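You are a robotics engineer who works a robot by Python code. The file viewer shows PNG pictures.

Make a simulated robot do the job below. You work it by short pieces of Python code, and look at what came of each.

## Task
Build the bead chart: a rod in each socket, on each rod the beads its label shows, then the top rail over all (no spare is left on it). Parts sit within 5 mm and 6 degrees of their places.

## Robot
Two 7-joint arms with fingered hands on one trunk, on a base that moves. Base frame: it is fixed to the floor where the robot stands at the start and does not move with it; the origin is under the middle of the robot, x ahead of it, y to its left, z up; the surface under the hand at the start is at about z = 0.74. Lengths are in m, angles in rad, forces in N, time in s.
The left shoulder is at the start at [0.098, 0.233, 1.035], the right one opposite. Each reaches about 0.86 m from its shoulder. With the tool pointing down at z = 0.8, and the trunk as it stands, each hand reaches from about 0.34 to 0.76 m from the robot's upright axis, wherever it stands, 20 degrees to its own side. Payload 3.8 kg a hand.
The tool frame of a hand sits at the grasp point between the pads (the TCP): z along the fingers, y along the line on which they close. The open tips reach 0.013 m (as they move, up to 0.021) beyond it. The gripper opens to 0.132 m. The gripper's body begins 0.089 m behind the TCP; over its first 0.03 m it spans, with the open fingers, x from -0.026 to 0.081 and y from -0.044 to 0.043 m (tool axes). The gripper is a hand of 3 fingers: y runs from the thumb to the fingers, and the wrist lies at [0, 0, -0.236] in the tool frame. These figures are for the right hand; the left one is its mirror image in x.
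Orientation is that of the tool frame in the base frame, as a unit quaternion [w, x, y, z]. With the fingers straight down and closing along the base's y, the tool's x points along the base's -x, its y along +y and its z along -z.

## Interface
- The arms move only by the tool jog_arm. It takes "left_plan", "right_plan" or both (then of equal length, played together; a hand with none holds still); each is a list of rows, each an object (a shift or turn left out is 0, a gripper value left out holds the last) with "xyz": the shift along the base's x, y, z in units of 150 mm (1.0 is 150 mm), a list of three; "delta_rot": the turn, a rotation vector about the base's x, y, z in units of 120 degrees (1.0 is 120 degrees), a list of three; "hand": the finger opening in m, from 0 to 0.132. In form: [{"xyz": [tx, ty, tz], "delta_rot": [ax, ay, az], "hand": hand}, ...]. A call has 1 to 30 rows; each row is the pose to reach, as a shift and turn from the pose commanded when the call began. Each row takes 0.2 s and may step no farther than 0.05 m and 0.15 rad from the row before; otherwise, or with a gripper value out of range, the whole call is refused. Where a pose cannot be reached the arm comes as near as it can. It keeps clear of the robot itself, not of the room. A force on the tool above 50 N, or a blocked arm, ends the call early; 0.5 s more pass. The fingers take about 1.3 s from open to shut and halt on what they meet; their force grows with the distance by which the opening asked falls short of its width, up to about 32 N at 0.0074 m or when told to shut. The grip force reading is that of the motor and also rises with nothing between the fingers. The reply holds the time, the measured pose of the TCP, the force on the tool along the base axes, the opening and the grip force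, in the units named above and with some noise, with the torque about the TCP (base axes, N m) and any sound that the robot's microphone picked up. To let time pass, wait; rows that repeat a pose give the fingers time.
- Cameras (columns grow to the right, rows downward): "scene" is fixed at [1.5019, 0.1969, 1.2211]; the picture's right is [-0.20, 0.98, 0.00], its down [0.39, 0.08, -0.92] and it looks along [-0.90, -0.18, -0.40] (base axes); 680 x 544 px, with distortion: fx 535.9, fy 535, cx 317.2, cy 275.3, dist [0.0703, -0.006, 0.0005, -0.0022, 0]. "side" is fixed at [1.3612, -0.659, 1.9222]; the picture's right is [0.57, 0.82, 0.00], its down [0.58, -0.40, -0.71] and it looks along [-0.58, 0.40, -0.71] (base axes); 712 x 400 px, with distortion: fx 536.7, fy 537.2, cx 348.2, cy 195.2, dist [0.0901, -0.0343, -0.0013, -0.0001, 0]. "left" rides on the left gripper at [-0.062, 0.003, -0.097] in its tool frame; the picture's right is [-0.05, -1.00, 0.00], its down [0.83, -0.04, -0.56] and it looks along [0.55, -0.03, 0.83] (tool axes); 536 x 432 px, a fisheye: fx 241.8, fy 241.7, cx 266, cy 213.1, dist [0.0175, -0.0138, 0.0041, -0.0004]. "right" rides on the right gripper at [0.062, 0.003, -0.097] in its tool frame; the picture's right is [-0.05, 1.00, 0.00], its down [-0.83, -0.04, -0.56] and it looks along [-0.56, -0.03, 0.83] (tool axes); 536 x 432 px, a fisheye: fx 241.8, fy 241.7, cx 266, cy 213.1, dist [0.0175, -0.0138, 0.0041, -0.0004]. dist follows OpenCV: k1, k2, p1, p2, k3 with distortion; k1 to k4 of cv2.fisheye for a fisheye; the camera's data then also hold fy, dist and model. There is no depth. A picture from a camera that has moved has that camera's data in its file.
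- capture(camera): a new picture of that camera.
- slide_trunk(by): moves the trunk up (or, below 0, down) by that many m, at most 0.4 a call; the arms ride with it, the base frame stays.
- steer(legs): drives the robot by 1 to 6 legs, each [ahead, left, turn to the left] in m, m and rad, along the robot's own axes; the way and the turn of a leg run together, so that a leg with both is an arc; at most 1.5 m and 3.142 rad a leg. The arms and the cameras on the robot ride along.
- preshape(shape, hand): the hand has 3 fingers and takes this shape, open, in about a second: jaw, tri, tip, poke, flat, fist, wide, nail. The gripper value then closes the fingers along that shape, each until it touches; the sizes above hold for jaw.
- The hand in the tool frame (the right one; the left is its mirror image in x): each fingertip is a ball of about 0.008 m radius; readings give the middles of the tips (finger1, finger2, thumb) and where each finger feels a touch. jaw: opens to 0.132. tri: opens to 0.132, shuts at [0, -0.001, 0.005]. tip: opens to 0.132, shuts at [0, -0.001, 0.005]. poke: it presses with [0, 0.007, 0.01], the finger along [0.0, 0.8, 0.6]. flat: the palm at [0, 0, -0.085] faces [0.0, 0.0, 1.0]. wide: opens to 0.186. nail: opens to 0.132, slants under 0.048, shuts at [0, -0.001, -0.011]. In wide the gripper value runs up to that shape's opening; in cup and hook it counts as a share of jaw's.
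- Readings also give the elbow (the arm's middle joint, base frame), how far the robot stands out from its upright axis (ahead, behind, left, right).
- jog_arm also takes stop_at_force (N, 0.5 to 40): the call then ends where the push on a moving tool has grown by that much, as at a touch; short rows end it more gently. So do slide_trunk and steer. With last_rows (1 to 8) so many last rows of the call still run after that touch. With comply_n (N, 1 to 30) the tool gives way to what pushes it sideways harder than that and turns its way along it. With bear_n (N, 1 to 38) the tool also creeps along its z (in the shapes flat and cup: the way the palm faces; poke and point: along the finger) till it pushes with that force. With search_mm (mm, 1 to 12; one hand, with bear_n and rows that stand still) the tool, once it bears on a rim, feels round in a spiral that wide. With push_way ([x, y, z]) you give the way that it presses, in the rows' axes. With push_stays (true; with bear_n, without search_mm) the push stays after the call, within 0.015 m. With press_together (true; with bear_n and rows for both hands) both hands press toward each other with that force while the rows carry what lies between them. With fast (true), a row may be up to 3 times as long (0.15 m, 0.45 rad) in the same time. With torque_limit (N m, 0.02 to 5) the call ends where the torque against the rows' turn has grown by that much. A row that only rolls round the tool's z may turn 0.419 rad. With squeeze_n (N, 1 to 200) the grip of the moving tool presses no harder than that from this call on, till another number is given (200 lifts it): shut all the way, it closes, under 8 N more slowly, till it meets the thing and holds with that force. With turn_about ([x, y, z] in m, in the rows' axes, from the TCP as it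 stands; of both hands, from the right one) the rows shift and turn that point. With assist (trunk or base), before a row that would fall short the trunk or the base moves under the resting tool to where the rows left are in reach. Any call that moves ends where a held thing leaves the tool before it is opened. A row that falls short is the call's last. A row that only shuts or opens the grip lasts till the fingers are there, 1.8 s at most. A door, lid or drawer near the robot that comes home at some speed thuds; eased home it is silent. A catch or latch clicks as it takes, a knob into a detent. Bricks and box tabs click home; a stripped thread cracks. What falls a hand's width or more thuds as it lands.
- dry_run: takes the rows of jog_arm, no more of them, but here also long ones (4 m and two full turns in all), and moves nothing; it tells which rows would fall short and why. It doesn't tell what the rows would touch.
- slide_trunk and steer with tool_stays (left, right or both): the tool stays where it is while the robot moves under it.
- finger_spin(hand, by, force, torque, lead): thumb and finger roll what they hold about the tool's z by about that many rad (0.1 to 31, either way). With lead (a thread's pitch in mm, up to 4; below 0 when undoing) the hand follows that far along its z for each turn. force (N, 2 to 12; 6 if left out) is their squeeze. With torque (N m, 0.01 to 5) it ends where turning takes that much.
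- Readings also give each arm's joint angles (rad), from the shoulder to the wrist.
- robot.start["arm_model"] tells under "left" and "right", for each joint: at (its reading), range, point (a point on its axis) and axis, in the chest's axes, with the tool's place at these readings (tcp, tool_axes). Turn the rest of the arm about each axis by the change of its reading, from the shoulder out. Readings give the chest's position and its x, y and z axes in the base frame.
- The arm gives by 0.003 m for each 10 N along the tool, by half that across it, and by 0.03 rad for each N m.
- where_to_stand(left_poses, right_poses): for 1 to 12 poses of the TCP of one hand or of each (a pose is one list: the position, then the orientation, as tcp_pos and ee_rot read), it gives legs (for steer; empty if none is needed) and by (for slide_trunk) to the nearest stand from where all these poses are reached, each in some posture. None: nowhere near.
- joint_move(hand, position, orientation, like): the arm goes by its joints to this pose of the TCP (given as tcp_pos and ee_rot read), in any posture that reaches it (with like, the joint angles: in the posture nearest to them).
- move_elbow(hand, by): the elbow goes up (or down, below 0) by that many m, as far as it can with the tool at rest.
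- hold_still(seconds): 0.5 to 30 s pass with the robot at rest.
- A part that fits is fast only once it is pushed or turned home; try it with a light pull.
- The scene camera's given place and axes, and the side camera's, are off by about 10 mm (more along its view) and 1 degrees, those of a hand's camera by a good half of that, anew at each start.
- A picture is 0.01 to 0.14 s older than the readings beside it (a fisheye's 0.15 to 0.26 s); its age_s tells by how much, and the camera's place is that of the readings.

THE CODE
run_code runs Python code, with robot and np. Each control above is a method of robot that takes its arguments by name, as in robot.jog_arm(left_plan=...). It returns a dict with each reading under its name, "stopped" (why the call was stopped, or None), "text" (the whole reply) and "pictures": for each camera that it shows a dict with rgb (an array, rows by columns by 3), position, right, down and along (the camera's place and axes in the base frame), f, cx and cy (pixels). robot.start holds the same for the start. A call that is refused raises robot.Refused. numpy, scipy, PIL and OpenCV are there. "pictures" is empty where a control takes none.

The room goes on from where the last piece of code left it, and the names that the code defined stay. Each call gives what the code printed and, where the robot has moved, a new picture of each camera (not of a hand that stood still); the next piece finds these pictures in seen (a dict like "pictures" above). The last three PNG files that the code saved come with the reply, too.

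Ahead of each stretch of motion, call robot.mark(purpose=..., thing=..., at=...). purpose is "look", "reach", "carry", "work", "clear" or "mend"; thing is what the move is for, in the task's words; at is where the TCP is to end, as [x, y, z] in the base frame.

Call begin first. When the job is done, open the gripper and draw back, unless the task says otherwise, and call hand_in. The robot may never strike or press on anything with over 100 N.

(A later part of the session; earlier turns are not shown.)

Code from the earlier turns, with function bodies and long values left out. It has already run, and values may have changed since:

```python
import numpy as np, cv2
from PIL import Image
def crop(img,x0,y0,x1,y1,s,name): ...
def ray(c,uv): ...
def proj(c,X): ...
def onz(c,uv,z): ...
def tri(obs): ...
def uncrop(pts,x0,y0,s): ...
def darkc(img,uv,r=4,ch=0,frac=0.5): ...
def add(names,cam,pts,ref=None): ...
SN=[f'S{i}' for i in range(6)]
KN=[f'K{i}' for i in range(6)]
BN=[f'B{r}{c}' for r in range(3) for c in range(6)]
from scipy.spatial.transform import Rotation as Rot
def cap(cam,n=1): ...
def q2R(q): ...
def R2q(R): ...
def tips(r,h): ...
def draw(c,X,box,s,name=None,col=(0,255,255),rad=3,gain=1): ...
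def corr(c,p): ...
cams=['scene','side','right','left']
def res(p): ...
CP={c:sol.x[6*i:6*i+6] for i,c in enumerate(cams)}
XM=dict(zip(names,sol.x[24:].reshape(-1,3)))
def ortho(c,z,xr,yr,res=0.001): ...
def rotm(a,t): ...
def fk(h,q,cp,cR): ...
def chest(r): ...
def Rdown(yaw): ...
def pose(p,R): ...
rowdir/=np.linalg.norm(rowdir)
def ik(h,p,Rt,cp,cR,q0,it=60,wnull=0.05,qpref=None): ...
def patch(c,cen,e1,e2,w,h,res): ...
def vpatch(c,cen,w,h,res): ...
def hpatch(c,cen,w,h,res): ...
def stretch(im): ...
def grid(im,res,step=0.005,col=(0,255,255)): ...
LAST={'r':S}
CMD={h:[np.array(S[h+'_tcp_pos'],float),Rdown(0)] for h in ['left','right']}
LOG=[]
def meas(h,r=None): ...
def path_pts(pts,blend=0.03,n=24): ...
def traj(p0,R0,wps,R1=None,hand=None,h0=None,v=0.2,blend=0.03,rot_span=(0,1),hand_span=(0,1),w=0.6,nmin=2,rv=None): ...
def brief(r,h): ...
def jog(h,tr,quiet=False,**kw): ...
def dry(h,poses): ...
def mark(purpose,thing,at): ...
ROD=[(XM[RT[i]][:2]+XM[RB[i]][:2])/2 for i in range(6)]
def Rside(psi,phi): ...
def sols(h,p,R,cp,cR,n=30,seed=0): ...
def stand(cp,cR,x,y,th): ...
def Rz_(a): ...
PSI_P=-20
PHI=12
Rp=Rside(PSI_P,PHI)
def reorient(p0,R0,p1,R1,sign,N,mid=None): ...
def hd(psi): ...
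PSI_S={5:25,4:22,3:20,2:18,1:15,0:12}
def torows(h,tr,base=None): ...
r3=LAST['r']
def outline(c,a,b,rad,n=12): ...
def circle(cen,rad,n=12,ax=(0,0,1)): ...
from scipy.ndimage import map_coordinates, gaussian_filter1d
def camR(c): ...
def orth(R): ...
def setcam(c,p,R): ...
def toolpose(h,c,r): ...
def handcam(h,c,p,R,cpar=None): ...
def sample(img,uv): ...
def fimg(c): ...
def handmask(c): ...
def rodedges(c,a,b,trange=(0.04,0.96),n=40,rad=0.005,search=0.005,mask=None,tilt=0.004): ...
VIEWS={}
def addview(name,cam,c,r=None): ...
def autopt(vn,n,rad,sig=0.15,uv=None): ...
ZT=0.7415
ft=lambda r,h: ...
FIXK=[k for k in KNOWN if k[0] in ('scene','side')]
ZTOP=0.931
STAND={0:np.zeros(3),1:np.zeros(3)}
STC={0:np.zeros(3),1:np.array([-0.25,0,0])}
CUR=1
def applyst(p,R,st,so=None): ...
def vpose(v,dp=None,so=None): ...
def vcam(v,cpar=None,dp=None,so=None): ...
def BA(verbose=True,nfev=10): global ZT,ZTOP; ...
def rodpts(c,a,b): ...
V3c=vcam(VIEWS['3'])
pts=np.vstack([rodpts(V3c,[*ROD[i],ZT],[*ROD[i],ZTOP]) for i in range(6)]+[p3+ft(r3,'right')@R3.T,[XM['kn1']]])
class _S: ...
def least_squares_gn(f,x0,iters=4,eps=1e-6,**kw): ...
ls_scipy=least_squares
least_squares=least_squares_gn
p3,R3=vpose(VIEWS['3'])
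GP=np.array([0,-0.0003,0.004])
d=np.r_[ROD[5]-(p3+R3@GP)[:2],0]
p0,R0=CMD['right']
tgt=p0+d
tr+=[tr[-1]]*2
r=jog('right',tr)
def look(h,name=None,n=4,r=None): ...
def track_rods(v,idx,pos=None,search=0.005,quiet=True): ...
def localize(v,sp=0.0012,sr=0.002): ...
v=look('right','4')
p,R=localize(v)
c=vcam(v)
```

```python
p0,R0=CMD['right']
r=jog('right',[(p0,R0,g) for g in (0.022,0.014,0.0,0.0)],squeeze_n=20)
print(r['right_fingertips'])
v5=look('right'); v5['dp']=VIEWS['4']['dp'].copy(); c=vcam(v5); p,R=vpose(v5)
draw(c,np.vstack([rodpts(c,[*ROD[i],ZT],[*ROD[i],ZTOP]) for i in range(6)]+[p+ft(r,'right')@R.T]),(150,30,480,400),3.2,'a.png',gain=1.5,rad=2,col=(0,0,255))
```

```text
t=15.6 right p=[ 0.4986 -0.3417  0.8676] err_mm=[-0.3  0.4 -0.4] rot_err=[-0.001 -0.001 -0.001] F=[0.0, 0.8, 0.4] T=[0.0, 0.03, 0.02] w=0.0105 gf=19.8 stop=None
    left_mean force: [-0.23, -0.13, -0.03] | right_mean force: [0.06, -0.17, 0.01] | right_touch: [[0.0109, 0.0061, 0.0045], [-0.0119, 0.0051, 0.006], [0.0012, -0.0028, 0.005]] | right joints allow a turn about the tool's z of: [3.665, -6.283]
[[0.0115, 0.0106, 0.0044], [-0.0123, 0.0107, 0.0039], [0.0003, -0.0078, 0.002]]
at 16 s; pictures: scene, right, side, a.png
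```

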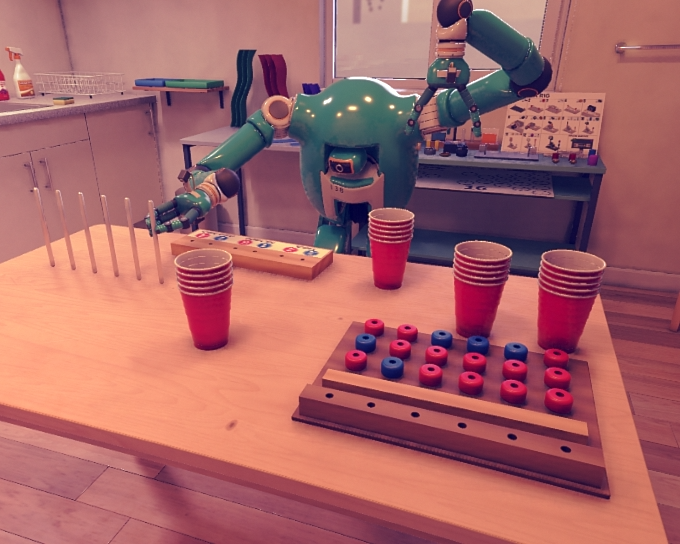

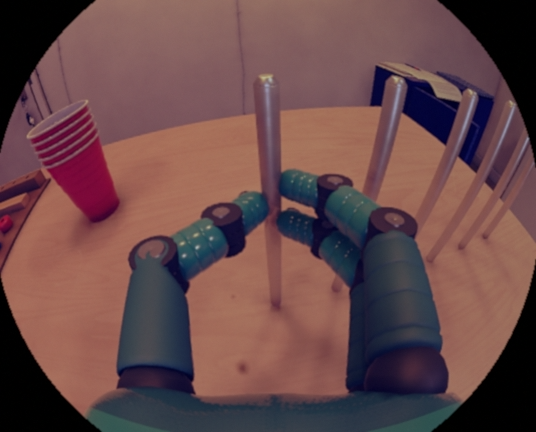

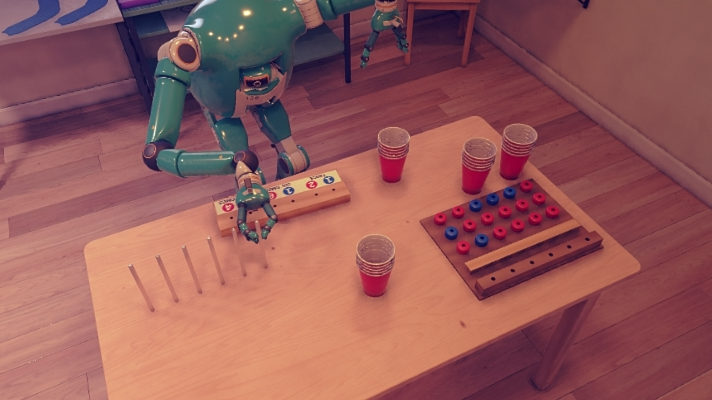

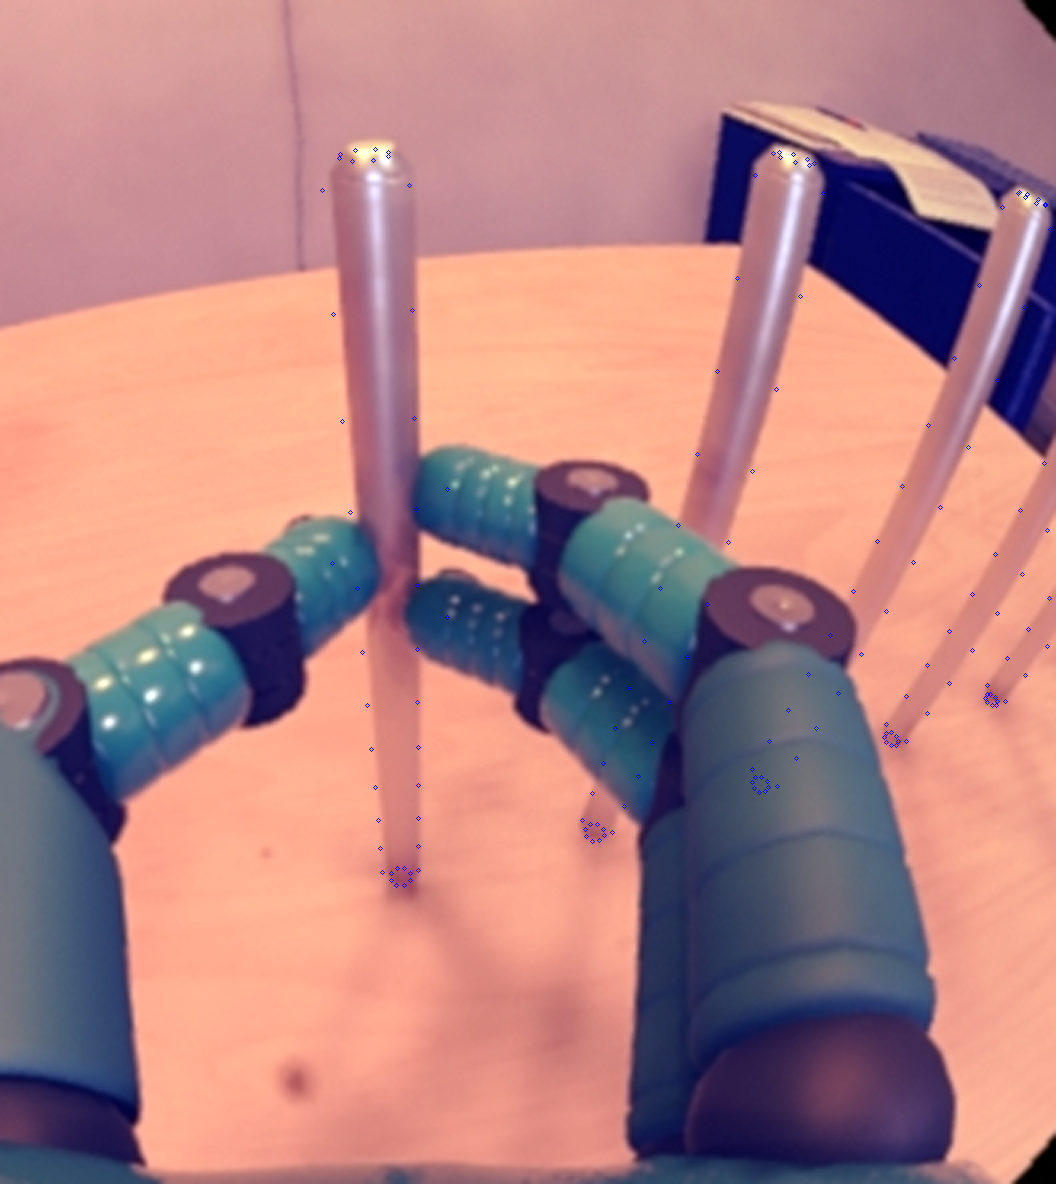

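```python
OFF=np.array([0.0018,-0.0003,0.0003])   # true minus commanded, this stand
def carry_rod(i):
    p0,R0=CMD['right']; R1=Rside(PSI_S[i],PHI); s=XM[SN[i]]
    g=np.array([0,0.0008,0.004]); tip=p0[2]+OFF[2]-ZT
    tgt=np.r_[(s-R1@g-OFF)[:2],s[2]+0.015+tip-OFF[2]]
    mark('carry','rod',[*tgt[:2],tgt[2]-0.04])
    up=p0+np.array([-0.008,0.002,0]); up[2]=tgt[2]+0.012
    wps=[up]
    if i<5:   # come in from the free side, clear of the rods already set
        wps.append(tgt+np.array([0,0,0.008])-0.04*rowdir+0.01*hd(-14))
    tr=traj(p0,R0,wps+[tgt],R1,v=0.16,blend=[0.03,0.04][:len(wps)],rot_span=(0.12,0.95))
    tr+=[tr[-1]]*2
    return jog('right',tr)
r=carry_rod(5)
print(r['right_fingertips'],r['right_joint angles'],r['right_elbow'])
v=look('right','6'); c=vcam(v); p,R=vpose(v)
draw(c,np.vstack([circle(XM[n],0.005) for n in SN]),(150,30,480,400),3.2,'a.png',gain=1.5,rad=2,col=(0,0,255))
```

```text
t=16.6 right p=[ 0.4964 -0.341   0.8813] err_mm=[0. 0. 0.] rot_err=[-0.001 -0.001 -0.789] F=[0.9, 0.5, -0.5] T=[0.0, 0.02, 0.04] w=0.0 gf=16.0 stop=stopped in row 3 (right hand): the held thing left the tool; the commanded pose is now the measured one
    right joints allow a turn about the tool's z of: [3.665, -6.283] | stopped in row 3 (right hand): the held thing left the tool; the commanded pose is now the measured one
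[[0.0116, 0.0058, 0.0052], [-0.0122, 0.0053, 0.0046], [0.0001, -0.0057, 0.0038]] [1.152, 0.888, -0.401, 1.709, -0.152, -1.162, 2.69] [0.0407, -0.4311, 0.8538]
at 17 s; pictures: scene, right, side, a.png
```

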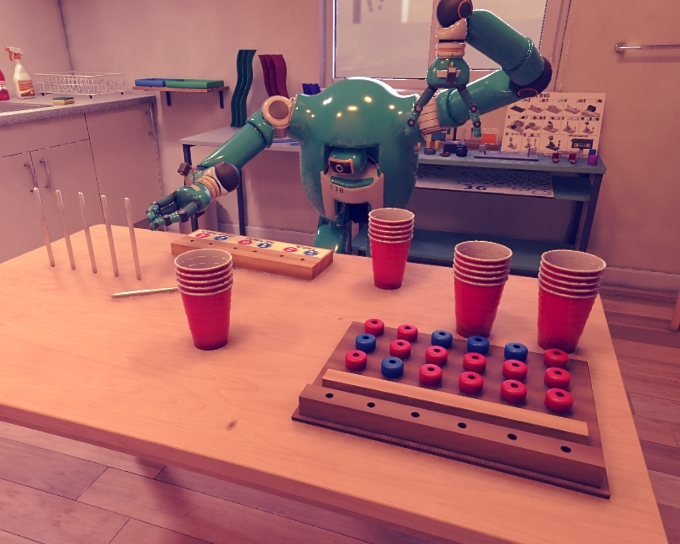

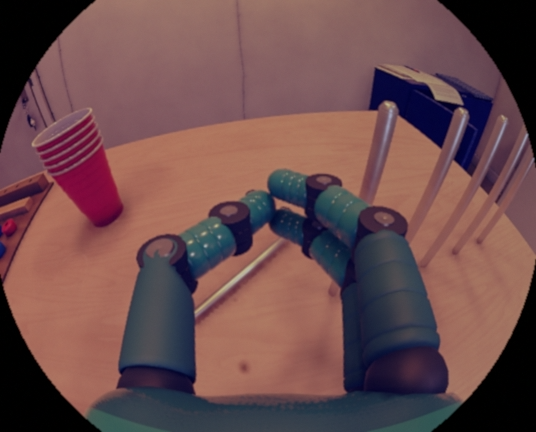

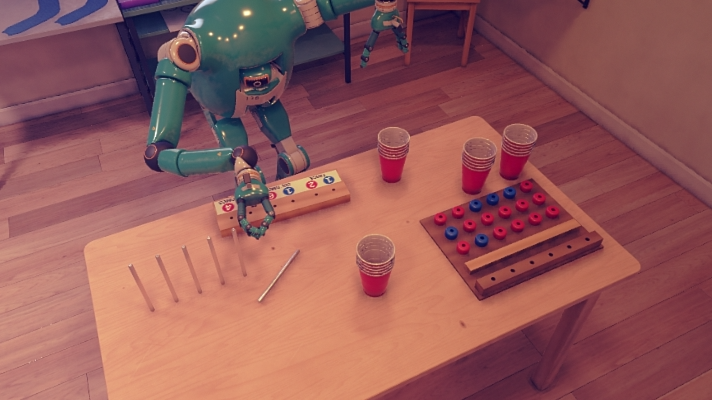

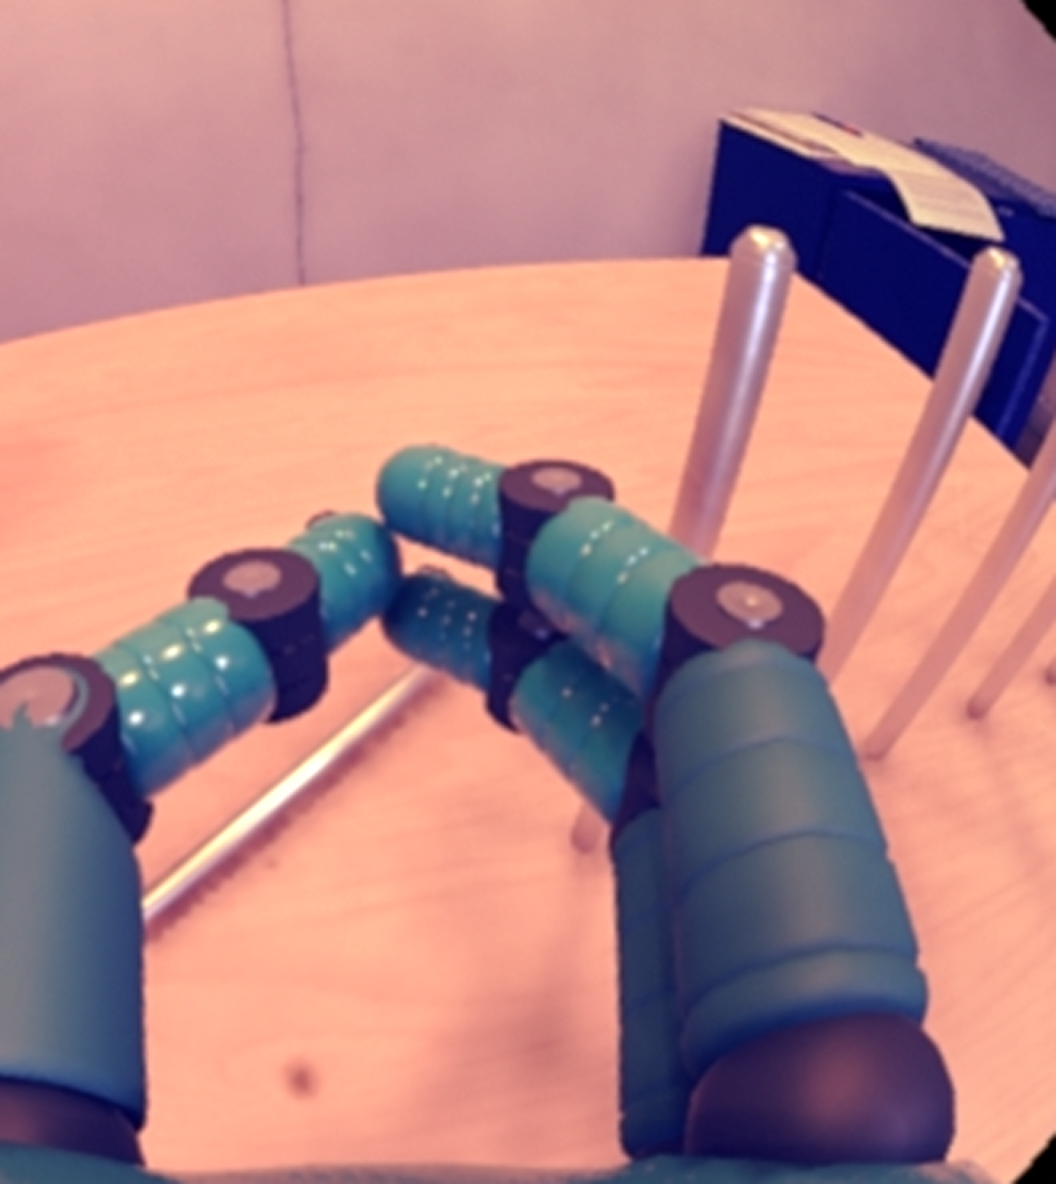

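```python
VIEWS.pop('6')
CMD['right']=[np.array([0.4964,-0.341,0.8813]),Rp]
c=vcam(v5); p,R=vpose(v5)
a=draw(c,None,(225,155,325,255),7,gain=1.7); b=draw(v['c'],None,(225,155,325,255),7,gain=1.7)
Image.fromarray(np.hstack([a,b])).save('a.png')
a=draw(VIEWS['4']['c'],None,(240,65,290,115),12,gain=1.4); b=draw(c,None,(240,65,290,115),12,gain=1.4)
Image.fromarray(np.hstack([a,b])).save('b.png')
sc=corr(cap('scene',4),CP['scene']); sd_=corr(cap('side',4),CP['side'])
a=draw(sc,None,(90,180,230,320),5); b=draw(sd_,None,(200,190,340,330),5)
Image.fromarray(np.hstack([a,b])).save('c.png')
for h,tr,kw,rr in LOG[-2:]: print(rr['text'])
```

```text
t: 15.6
left_tcp_pos: [0.2401, 0.2475, 1.0485]
left_ee_rot: [0.0, 0.002, 1.0, 0.001]
left_wrist_force: [0.5, 0.1, -0.4]
left_mean force: [-0.23, -0.13, -0.03]
left_wrist_torque: [0.02, -0.01, -0.01]
left_grip_width: 0.1319
left_grip_force: 0.0
left_shape: jaw
left_fingertips: [[-0.0112, 0.0734, 0.0051], [0.0117, 0.0738, 0.0044], [0.0001, -0.0747, 0.0043]]
left_joint angles: [2.311, 1.342, -1.108, 1.637, -1.19, 2.007, -0.635]
left_elbow: [0.0618, 0.4459, 1.1468]
right_tcp_pos: [0.4986, -0.3417, 0.8676]
right_ee_rot: [0.11, 0.765, -0.135, 0.62]
right_wrist_force: [0.0, 0.8, 0.4]
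right_mean force: [0.06, -0.17, 0.01]
right_wrist_torque: [0.0, 0.03, 0.02]
right_grip_width: 0.0105
right_grip_force: 19.8
right_shape: tri
right_fingertips: [[0.0115, 0.0106, 0.0044], [-0.0123, 0.0107, 0.0039], [0.0003, -0.0078, 0.002]]
right_touch: [[0.0109, 0.0061, 0.0045], [-0.0119, 0.0051, 0.006], [0.0012, -0.0028, 0.005]]
right_joint angles: [1.154, 0.906, -0.456, 1.684, -0.166, -1.14, 2.752]
right_elbow: [0.042, -0.4308, 0.8569]
right joints allow a turn about the tool's z of: [3.665, -6.283]
trunk travel left (down, up): [-0.326, 0.156]
robot x, y, heading: [-0.2525, -0.0013, -0.008]
stands out: [0.772, 0.283, 0.517, 0.51]
chest position: [-0.2014, 0.0012, 1.0263]
chest axes: [[0.8584, -0.0036, -0.513], [0.0042, 1.0, 0.0], [0.513, -0.0021, 0.8584]]
t: 16.6
left_tcp_pos: [0.2402, 0.2474, 1.0485]
left_ee_rot: [0.0, 0.002, 1.0, 0.001]
left_wrist_force: [-0.4, 0.1, 0.7]
left_wrist_torque: [0.01, 0.01, -0.01]
left_grip_width: 0.1319
left_grip_force: 0.0
left_shape: jaw
left_fingertips: [[-0.0112, 0.0734, 0.0051], [0.0117, 0.0738, 0.0044], [0.0001, -0.0747, 0.0043]]
left_joint angles: [2.313, 1.342, -1.108, 1.637, -1.19, 2.009, -0.635]
left_elbow: [0.0618, 0.4459, 1.1468]
right_tcp_pos: [0.4964, -0.341, 0.8813]
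right_ee_rot: [0.111, 0.765, -0.136, 0.62]
right_wrist_force: [0.9, 0.5, -0.5]
right_wrist_torque: [0.0, 0.02, 0.04]
right_grip_width: 0.0
right_grip_force: 16.0
right_shape: tri
right_fingertips: [[0.0116, 0.0058, 0.0052], [-0.0122, 0.0053, 0.0046], [0.0001, -0.0057, 0.0038]]
right_joint angles: [1.152, 0.888, -0.401, 1.709, -0.152, -1.162, 2.69]
right_elbow: [0.0407, -0.4311, 0.8538]
right joints allow a turn about the tool's z of: [3.665, -6.283]
trunk travel left (down, up): [-0.326, 0.156]
robot x, y, heading: [-0.2525, -0.0014, -0.008]
stands out: [0.771, 0.283, 0.517, 0.507]
chest position: [-0.2012, 0.0011, 1.0259]
chest axes: [[0.8581, -0.0036, -0.5135], [0.0042, 1.0, 0.0], [0.5135, -0.0022, 0.8581]]
stopped in row 3 (right hand): the held thing left the tool; the commanded pose is now the measured one
at 17 s; pictures: a.png, b.png, c.png
```

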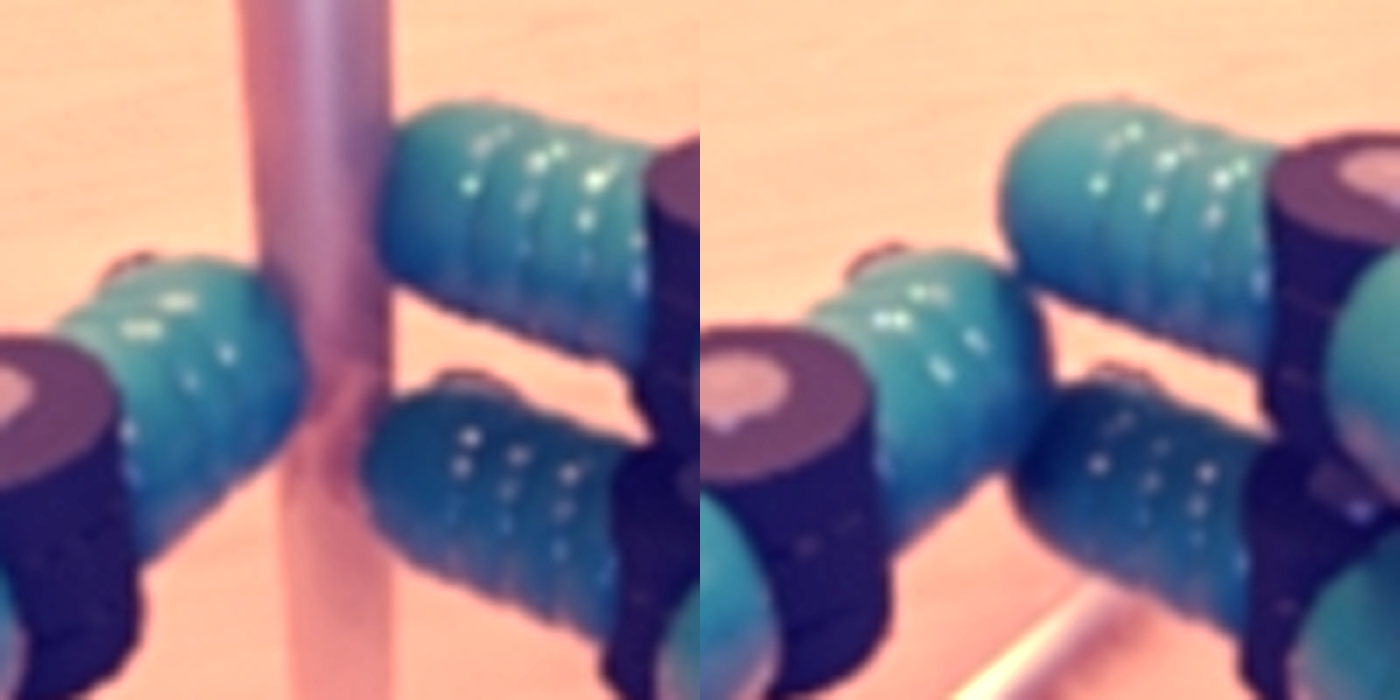

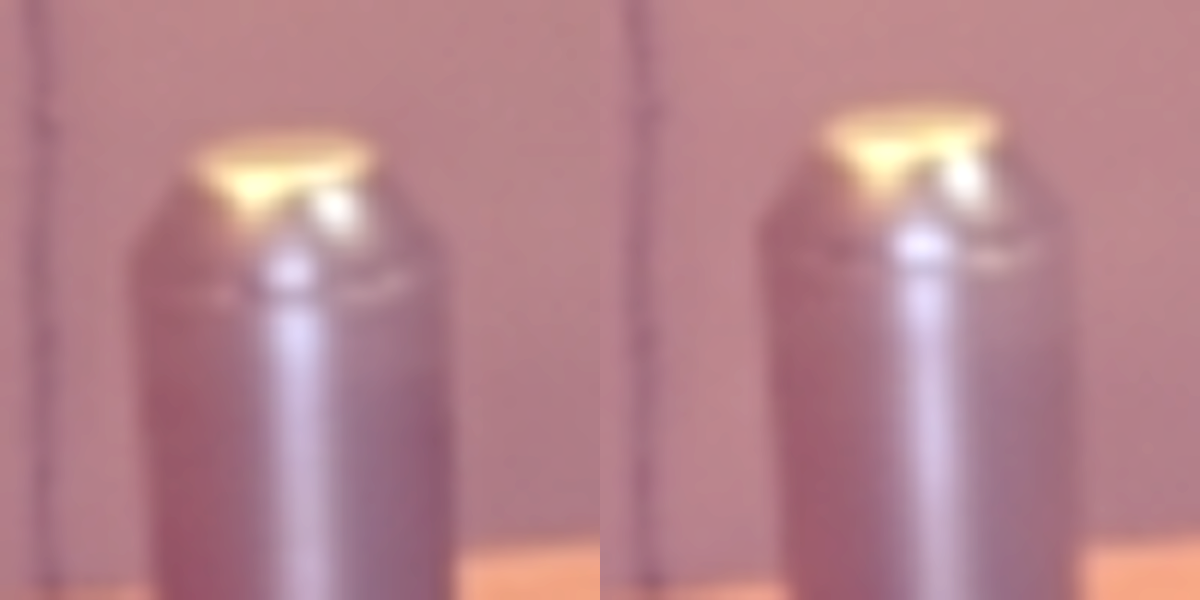

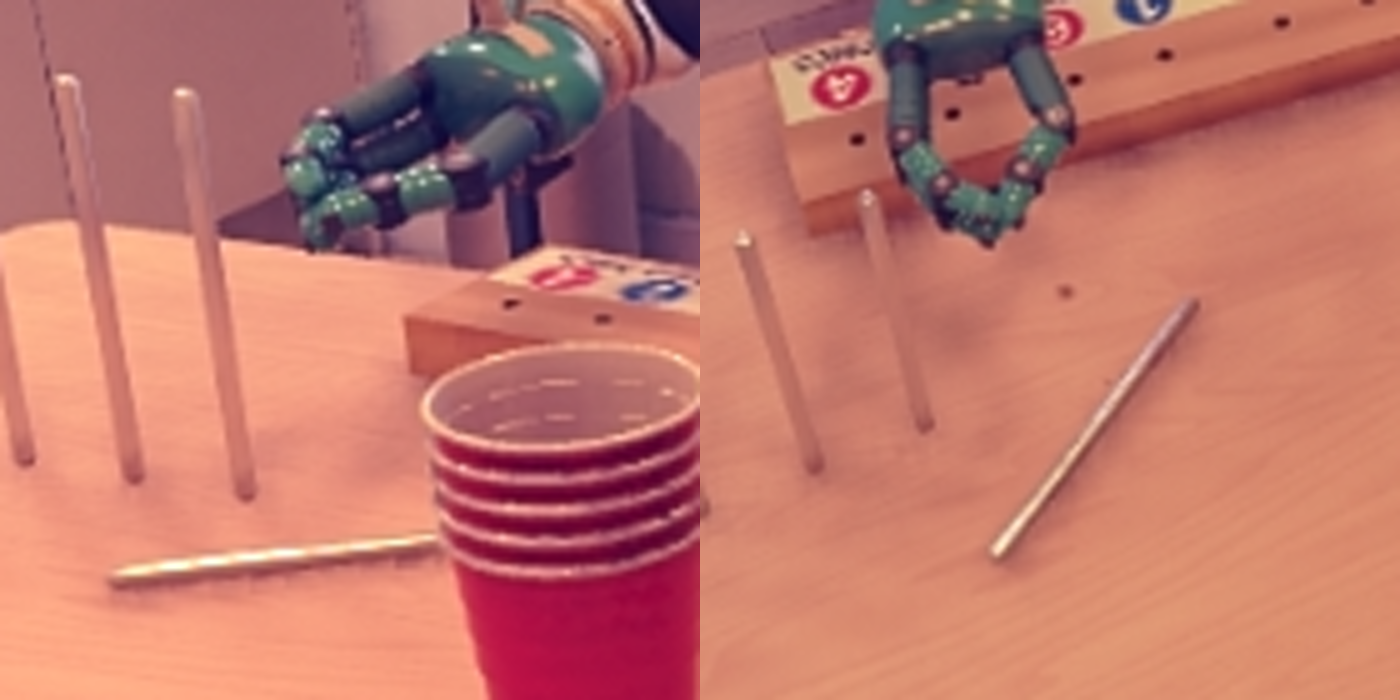

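```python
v6=v; VIEWS['6']=v6; track_rods(v6,range(5)); print(autopt('6','kn1',6,0.3))
def tipfit(v,i,h='right',a0=-60,a1=120,rad=0.008,show=None):
    """fit the silhouette arc of a fingertip; returns centre uv and radius (m)"""
    t=ft(v['r'],h)[i]; cc=handcam(h,v['c'],np.zeros(3),np.eye(3)); img=fimg(v['c'])
    d=t-cc['position']; L=np.linalg.norm(d); d/=L
    inw=np.array([0,1.0 if i==2 else -1.0,0]); e1=inw-d*(inw@d); e1/=np.linalg.norm(e1)
    e2=np.cross(d,e1); e2*=np.sign(e2@np.array([1.0 if h=='right' else -1.0,0,0.6]))
    cen=np.zeros(2); rr=rad
    for it in range(3):
        an=np.radians(np.linspace(a0,a1,30)); o=np.linspace(rr-0.003+0.0006*it,rr+0.003-0.0006*it,61); E=[]
        for a in an:
            X=t+cen[0]*e1+cen[1]*e2+o[:,None]*(np.cos(a)*e1+np.sin(a)*e2); pr=sample(img,proj(cc,X))
            g=gaussian_filter1d(pr[:,0]-0.5*pr[:,1],2.5,order=1); m=g.argmax()
            if 2<m<58 and g[m]>0.8: E.append(cen+o[m]*np.array([np.cos(a),np.sin(a)]))
        E=np.array(E); s=ls_scipy(lambda x:(np.linalg.norm(E-x[:2],axis=1)-x[2])*1000,np.r_[cen,rr],loss='soft_l1',f_scale=0.1); cen=s.x[:2]; rr=s.x[2]
    uv=proj(cc,t+cen[0]*e1+cen[1]*e2)[0]
    return uv,rr,cen,np.std(s.fun),proj(cc,t+E[:,:1]*e1+E[:,1:]*e2)
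ims=[]
for vn in ['0right','1','2','3']:
    vv=VIEWS[vn]; row=[]
    for i in range(3):
        a0,a1=((-20,100) if vn=='0right' else (-50,85))
        uv,rr,cen,sd,E=tipfit(vv,i,a0=a0,a1=a1); print(vn,i,np.round(uv,1),round(rr*1000,2),np.round(cen*1000,2),round(sd,2),ft(vv['r'],'right')[i])
        x0,y0=int(uv[0])-24,int(uv[1])-24; im=draw(vv['c'],None,(x0,y0,x0+48,y0+48),7,gain=1.6)
        for u in list(E)+[uv]: cv2.circle(im,tuple(np.round((u-[x0,y0]+0.5)*7-0.5).astype(int).tolist()),2,(255,255,0),1)
        row.append(im)
    ims.append(np.vstack(row))
Image.fromarray(np.hstack(ims)).save('a.png')
```

```text
[-0.2 -1.4]
0right 0 [404.4 181.3] 6.9 [-0.43 -0.65] 0.13 [0.0116 0.074  0.0054]
0right 1 [395.  216.4] 6.61 [-0.31  0.22] 0.13 [-0.0124  0.074   0.0052]
0right 2 [138.3 211.1] 8.39 [-0.62 -0.45] 0.21 [-0.0005 -0.0742  0.0035]
1 0 [305.3 183.4] 6.92 [ 0.41 -1.46] 0.07 [0.012 0.019 0.005]
1 1 [303.9 222.4] 7.03 [ 0.23 -0.73] 0.14 [-0.0125  0.019   0.0049]
1 2 [226.6 207.5] 7.84 [-0.77 -0.27] 0.2 [-0.0006 -0.0211  0.0031]
2 0 [314.5 182.4] 7.03 [-0.17 -1.56] 0.09 [0.0124 0.0231 0.0053]
2 1 [312.2 221. ] 7.04 [ 0.11 -0.53] 0.1 [-0.0118  0.0234  0.0046]
2 2 [224.5 205.9] 7.54 [ 0.48 -0.4 ] 0.19 [-0.0001 -0.0236  0.0043]
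3 0 [318.6 182. ] 7.19 [-0.04 -1.12] 0.09 [0.0124 0.0252 0.0047]
3 1 [315.3 220.4] 6.97 [ 0.14 -0.53] 0.1 [-0.0116  0.0252  0.0048]
3 2 [218.8 206.7] 8.74 [-0.2   0.46] 0.17 [-0.0009 -0.0259  0.0033]
at 17 s; pictures: a.png
```

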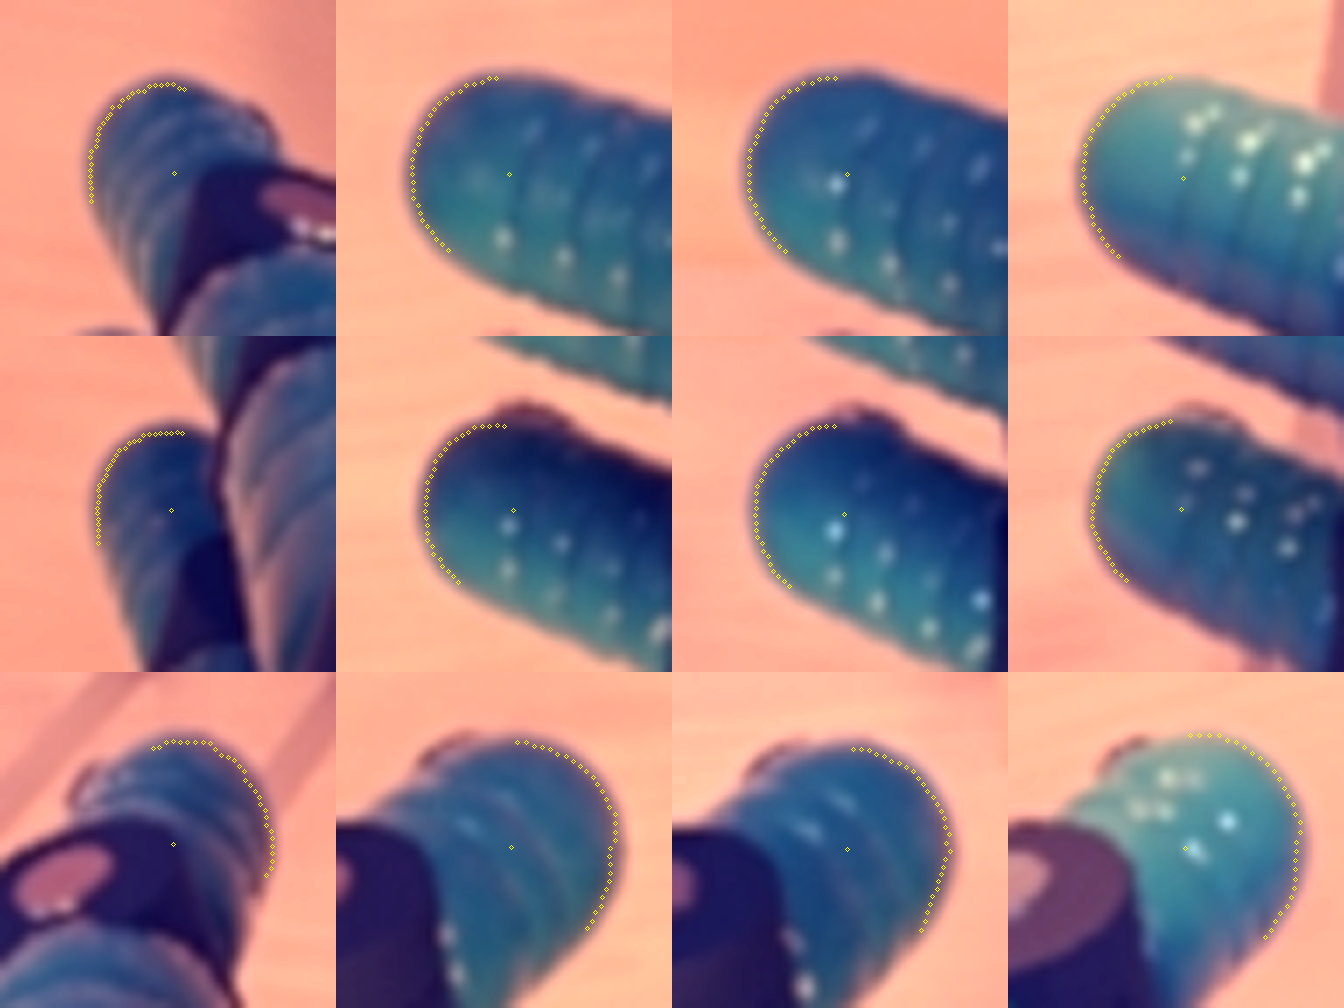

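```python
sd_=corr(cap('side',6),CP['side']); sc=corr(cap('scene',6),CP['scene'])
ends=onz(sd_,uncrop([(1194-700,300),(997-700,554)],200,190,5),ZT+0.005); print(ends,np.linalg.norm(ends[1]-ends[0]))
print(onz(sc,uncrop([(111,579)],90,180,5),ZT+0.005))
LA,LB=ends
for c,m in [(sd_,None),(vcam(v6),handmask(v6['c']))]:
    e=rodedges(c,LA,LB,mask=m); print(len(e),np.round(np.median(e[:,3])*1000,2),np.round(e[[0,-1],4]*1000,1),np.round(e[[0,-1],2],2))
u=(LB-LA)/np.linalg.norm(LB-LA); psiL=np.degrees(np.arctan2(u[1],u[0])); print(psiL)
G=(LA+LB)/2+u*0.008
cp,cR=chest(LAST['r'])
r=dry('right',[(CMD['right'][0]+[-0.05,0.02,0.05],Rside(-30,30)),([0.42,-0.28,0.93],Rside(-40,60)),([0.42,-0.27,0.87],Rside(psiL,90)),([*G[:2],0.8],Rside(psiL,90)),([*G[:2],0.742],Rside(psiL,90))])
print(robot.where_to_stand(right_poses=[pose([*G[:2],0.742],Rside(psiL,90)),pose([*G[:2],0.82],Rside(psiL,90)),pose([*XM['S5'][:2],0.89],Rside(45,0))])['text'])
```

```text
[[ 0.5073 -0.2437  0.7464]
 [ 0.5896 -0.4109  0.7464]] 0.18637811508658875
[[ 0.5904 -0.4122  0.7464]]
25 10.16 [0.5 1.8] [0.25 0.96]
Traceback (most recent call last):
  File "code35", line 7, in <module>
    e=rodedges(c,LA,LB,mask=m); print(len(e),np.round(np.median(e[:,3])*1000,2),np.round(e[[0,-1],4]*1000,1),np.round(e[[0,-1],2],2))
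                                      ~~~^^^
TypeError: object of type 'NoneType' has no len()
at 17 s; pictures: none, as the robot has not moved
```

```python
localize(v6)
c6=vcam(v6); cen=(LA+LB)/2
ims=[]
for c in (sd_,sc,c6):
    im=hpatch(c,cen,0.28,0.28,0.0006).copy()
    for X in list(rodpts(c,LA,LB))+[[*ROD[4],ZT]]:
        Xp=onz(c,proj(c,X),cen[2])[0]; cv2.circle(im,(int(round(233-(Xp[1]-cen[1])/0.0006)),int(round(233-(Xp[0]-cen[0])/0.0006))),1,(0,0,255),1)
    ims.append(im)
Image.fromarray(np.hstack(ims)).save('a.png')
```

```text
loc dp [-0.9  0.4 -0.6 -0.   0.5  1.8] cost 4.0 sd [0.2 0.2 1.  1.6 1.5 0.9]
at 17 s; pictures: a.png
```

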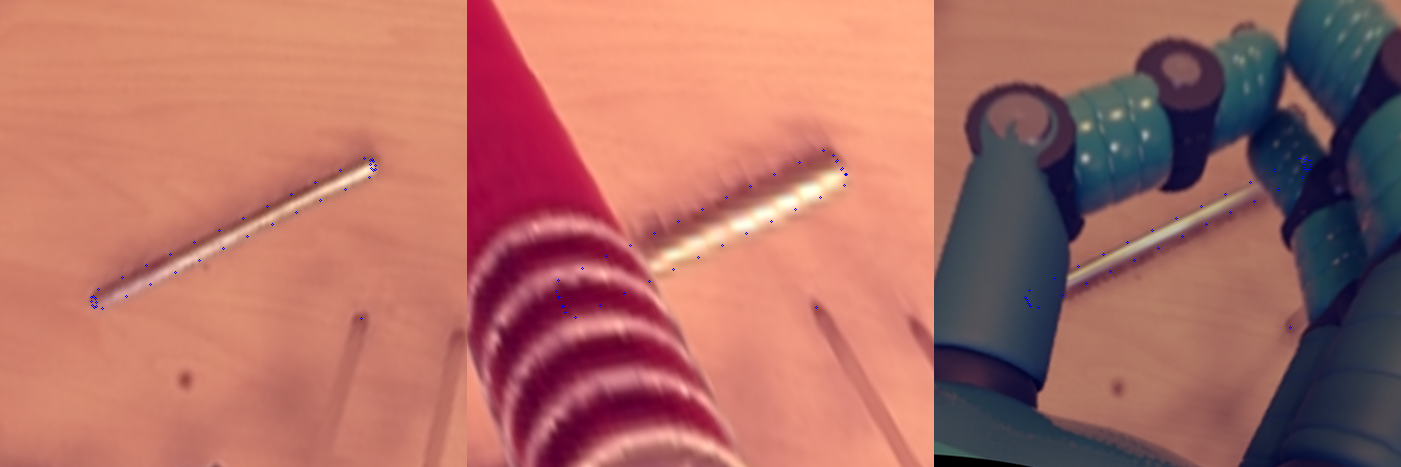

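```python
PHI=0; Rp=Rside(PSI_P,PHI)
p0,R0=CMD['right']; R0=Rside(PSI_P,12); CMD['right'][1]=R0
pre=np.array([*ROD[4],0.862])-0.062*hd(PSI_P)-OFF
mark('mend','rod',pre)
tr=traj(p0,R0,[p0-0.05*hd(PSI_P),pre],Rp,v=0.12,blend=0.03)
r=jog('right',tr)
r=robot.preshape(shape='nail',hand='right'); LAST['r']=r; brief(r,'right'); print(r['right_fingertips'])
p0,R0=CMD['right']
r=jog('right',[(p0,R0,0.024)]*2); print(r['right_fingertips'],r['right_joint angles'],r['right_elbow'])
```

```text
t=18.2 right p=[ 0.4344 -0.3829  0.8619] err_mm=[ 0.8 -1.2  0.2] rot_err=[-0.002  0.003 -0.004] F=[0.0, -0.4, 0.3] T=[0.01, 0.01, 0.03] w=0.0 gf=20.0 stop=None
    right joints allow a turn about the tool's z of: [3.665, -6.283]
t=19.1 right p=[ 0.4346 -0.3824  0.8623] err_mm=[ 1.  -0.7  0.6] rot_err=[-0.001  0.003 -0.005] F=[1.0, -0.2, 0.7] T=[-0.02, 0.05, 0.0] w=0.1227 gf=0.1 stop=None
[[0.0119, 0.0699, 0.0059], [-0.0119, 0.0656, 0.0094], [0.0003, -0.0694, 0.0074]]
t=22.0 right p=[ 0.4346 -0.3825  0.8623] err_mm=[ 1.  -0.8  0.6] rot_err=[-0.001  0.002 -0.005] F=[-0.5, 0.0, -0.2] T=[-0.02, -0.02, -0.02] w=0.0231 gf=0.0 stop=None
    left_mean force: [0.06, 0.14, -0.17] | right_mean force: [0.09, 0.04, -0.08] | right joints allow a turn about the tool's z of: [3.665, -6.283]
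[[0.0112, 0.019, -0.0117], [-0.0113, 0.0193, -0.0111], [0.0001, -0.0206, -0.0119]] [0.784, 0.674, -0.068, 1.874, -0.506, -0.895, 2.601] [-0.0502, -0.4083, 0.7646]
at 22 s; pictures: scene, right, side
```

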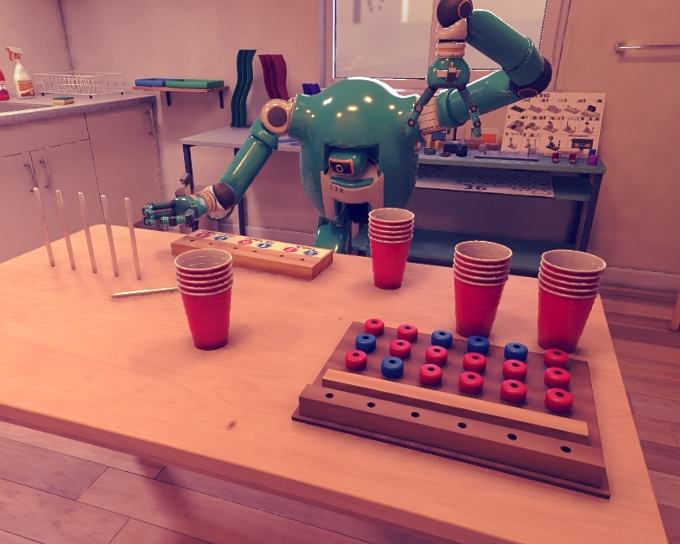

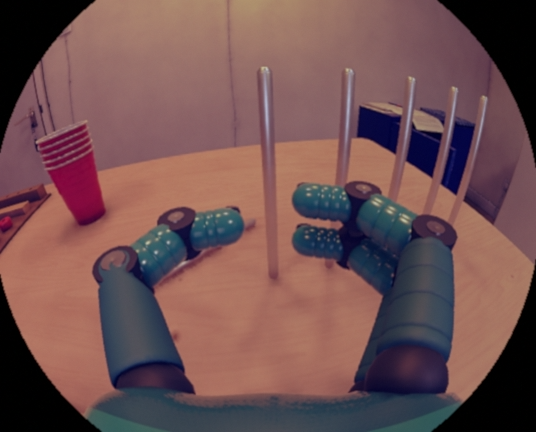

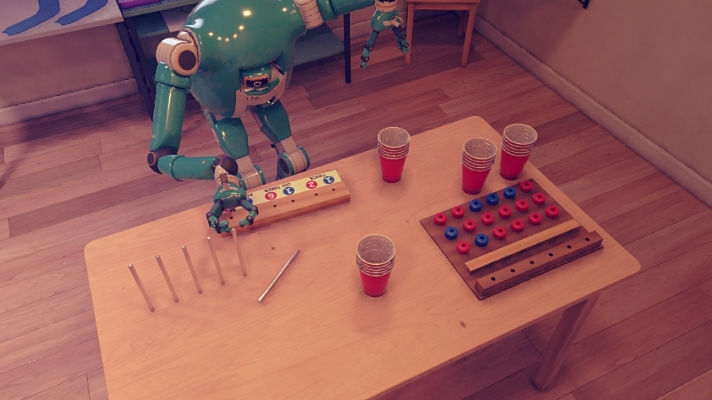

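```python
v7=look('right','7',n=8); r=LAST['r']; track_rods(v7,range(5)); p,R=localize(v7); c=vcam(v7)
draw(c,p+ft(r,'right')@R.T,(170,165,370,275),7,'a.png',gain=1.7,col=(255,255,0))
sd_=corr(cap('side',8),CP['side']); sc=corr(cap('scene',8),CP['scene'])
T=p+ft(r,'right')@R.T
a=draw(sd_,T,(200,190,265,240),11,gain=1.5,col=(255,255,0)); b=draw(sc,T,(135,185,200,235),11,gain=1.4,col=(255,255,0))
Image.fromarray(np.hstack([a,b])).save('b.png')
cc=handcam('right',v7['c'],np.zeros(3),np.eye(3))
ims=[grid(stretch(patch(cc,[x,y,-0.011],[0,1,0],[0,0,1],0.05,0.05,0.0001)),0.0001) for x,y in [(0,-0.0206),(0.012,0.019),(-0.012,0.019)]]
Image.fromarray(np.hstack(ims)).save('c.png')
```

```text
loc dp [-0.6  0.7  0.   0.4 -2.5 -0.7] cost 10.3 sd [0.4 0.2 1.2 1.5 1.6 1.5]
at 22 s; pictures: a.png, b.png, c.png
```

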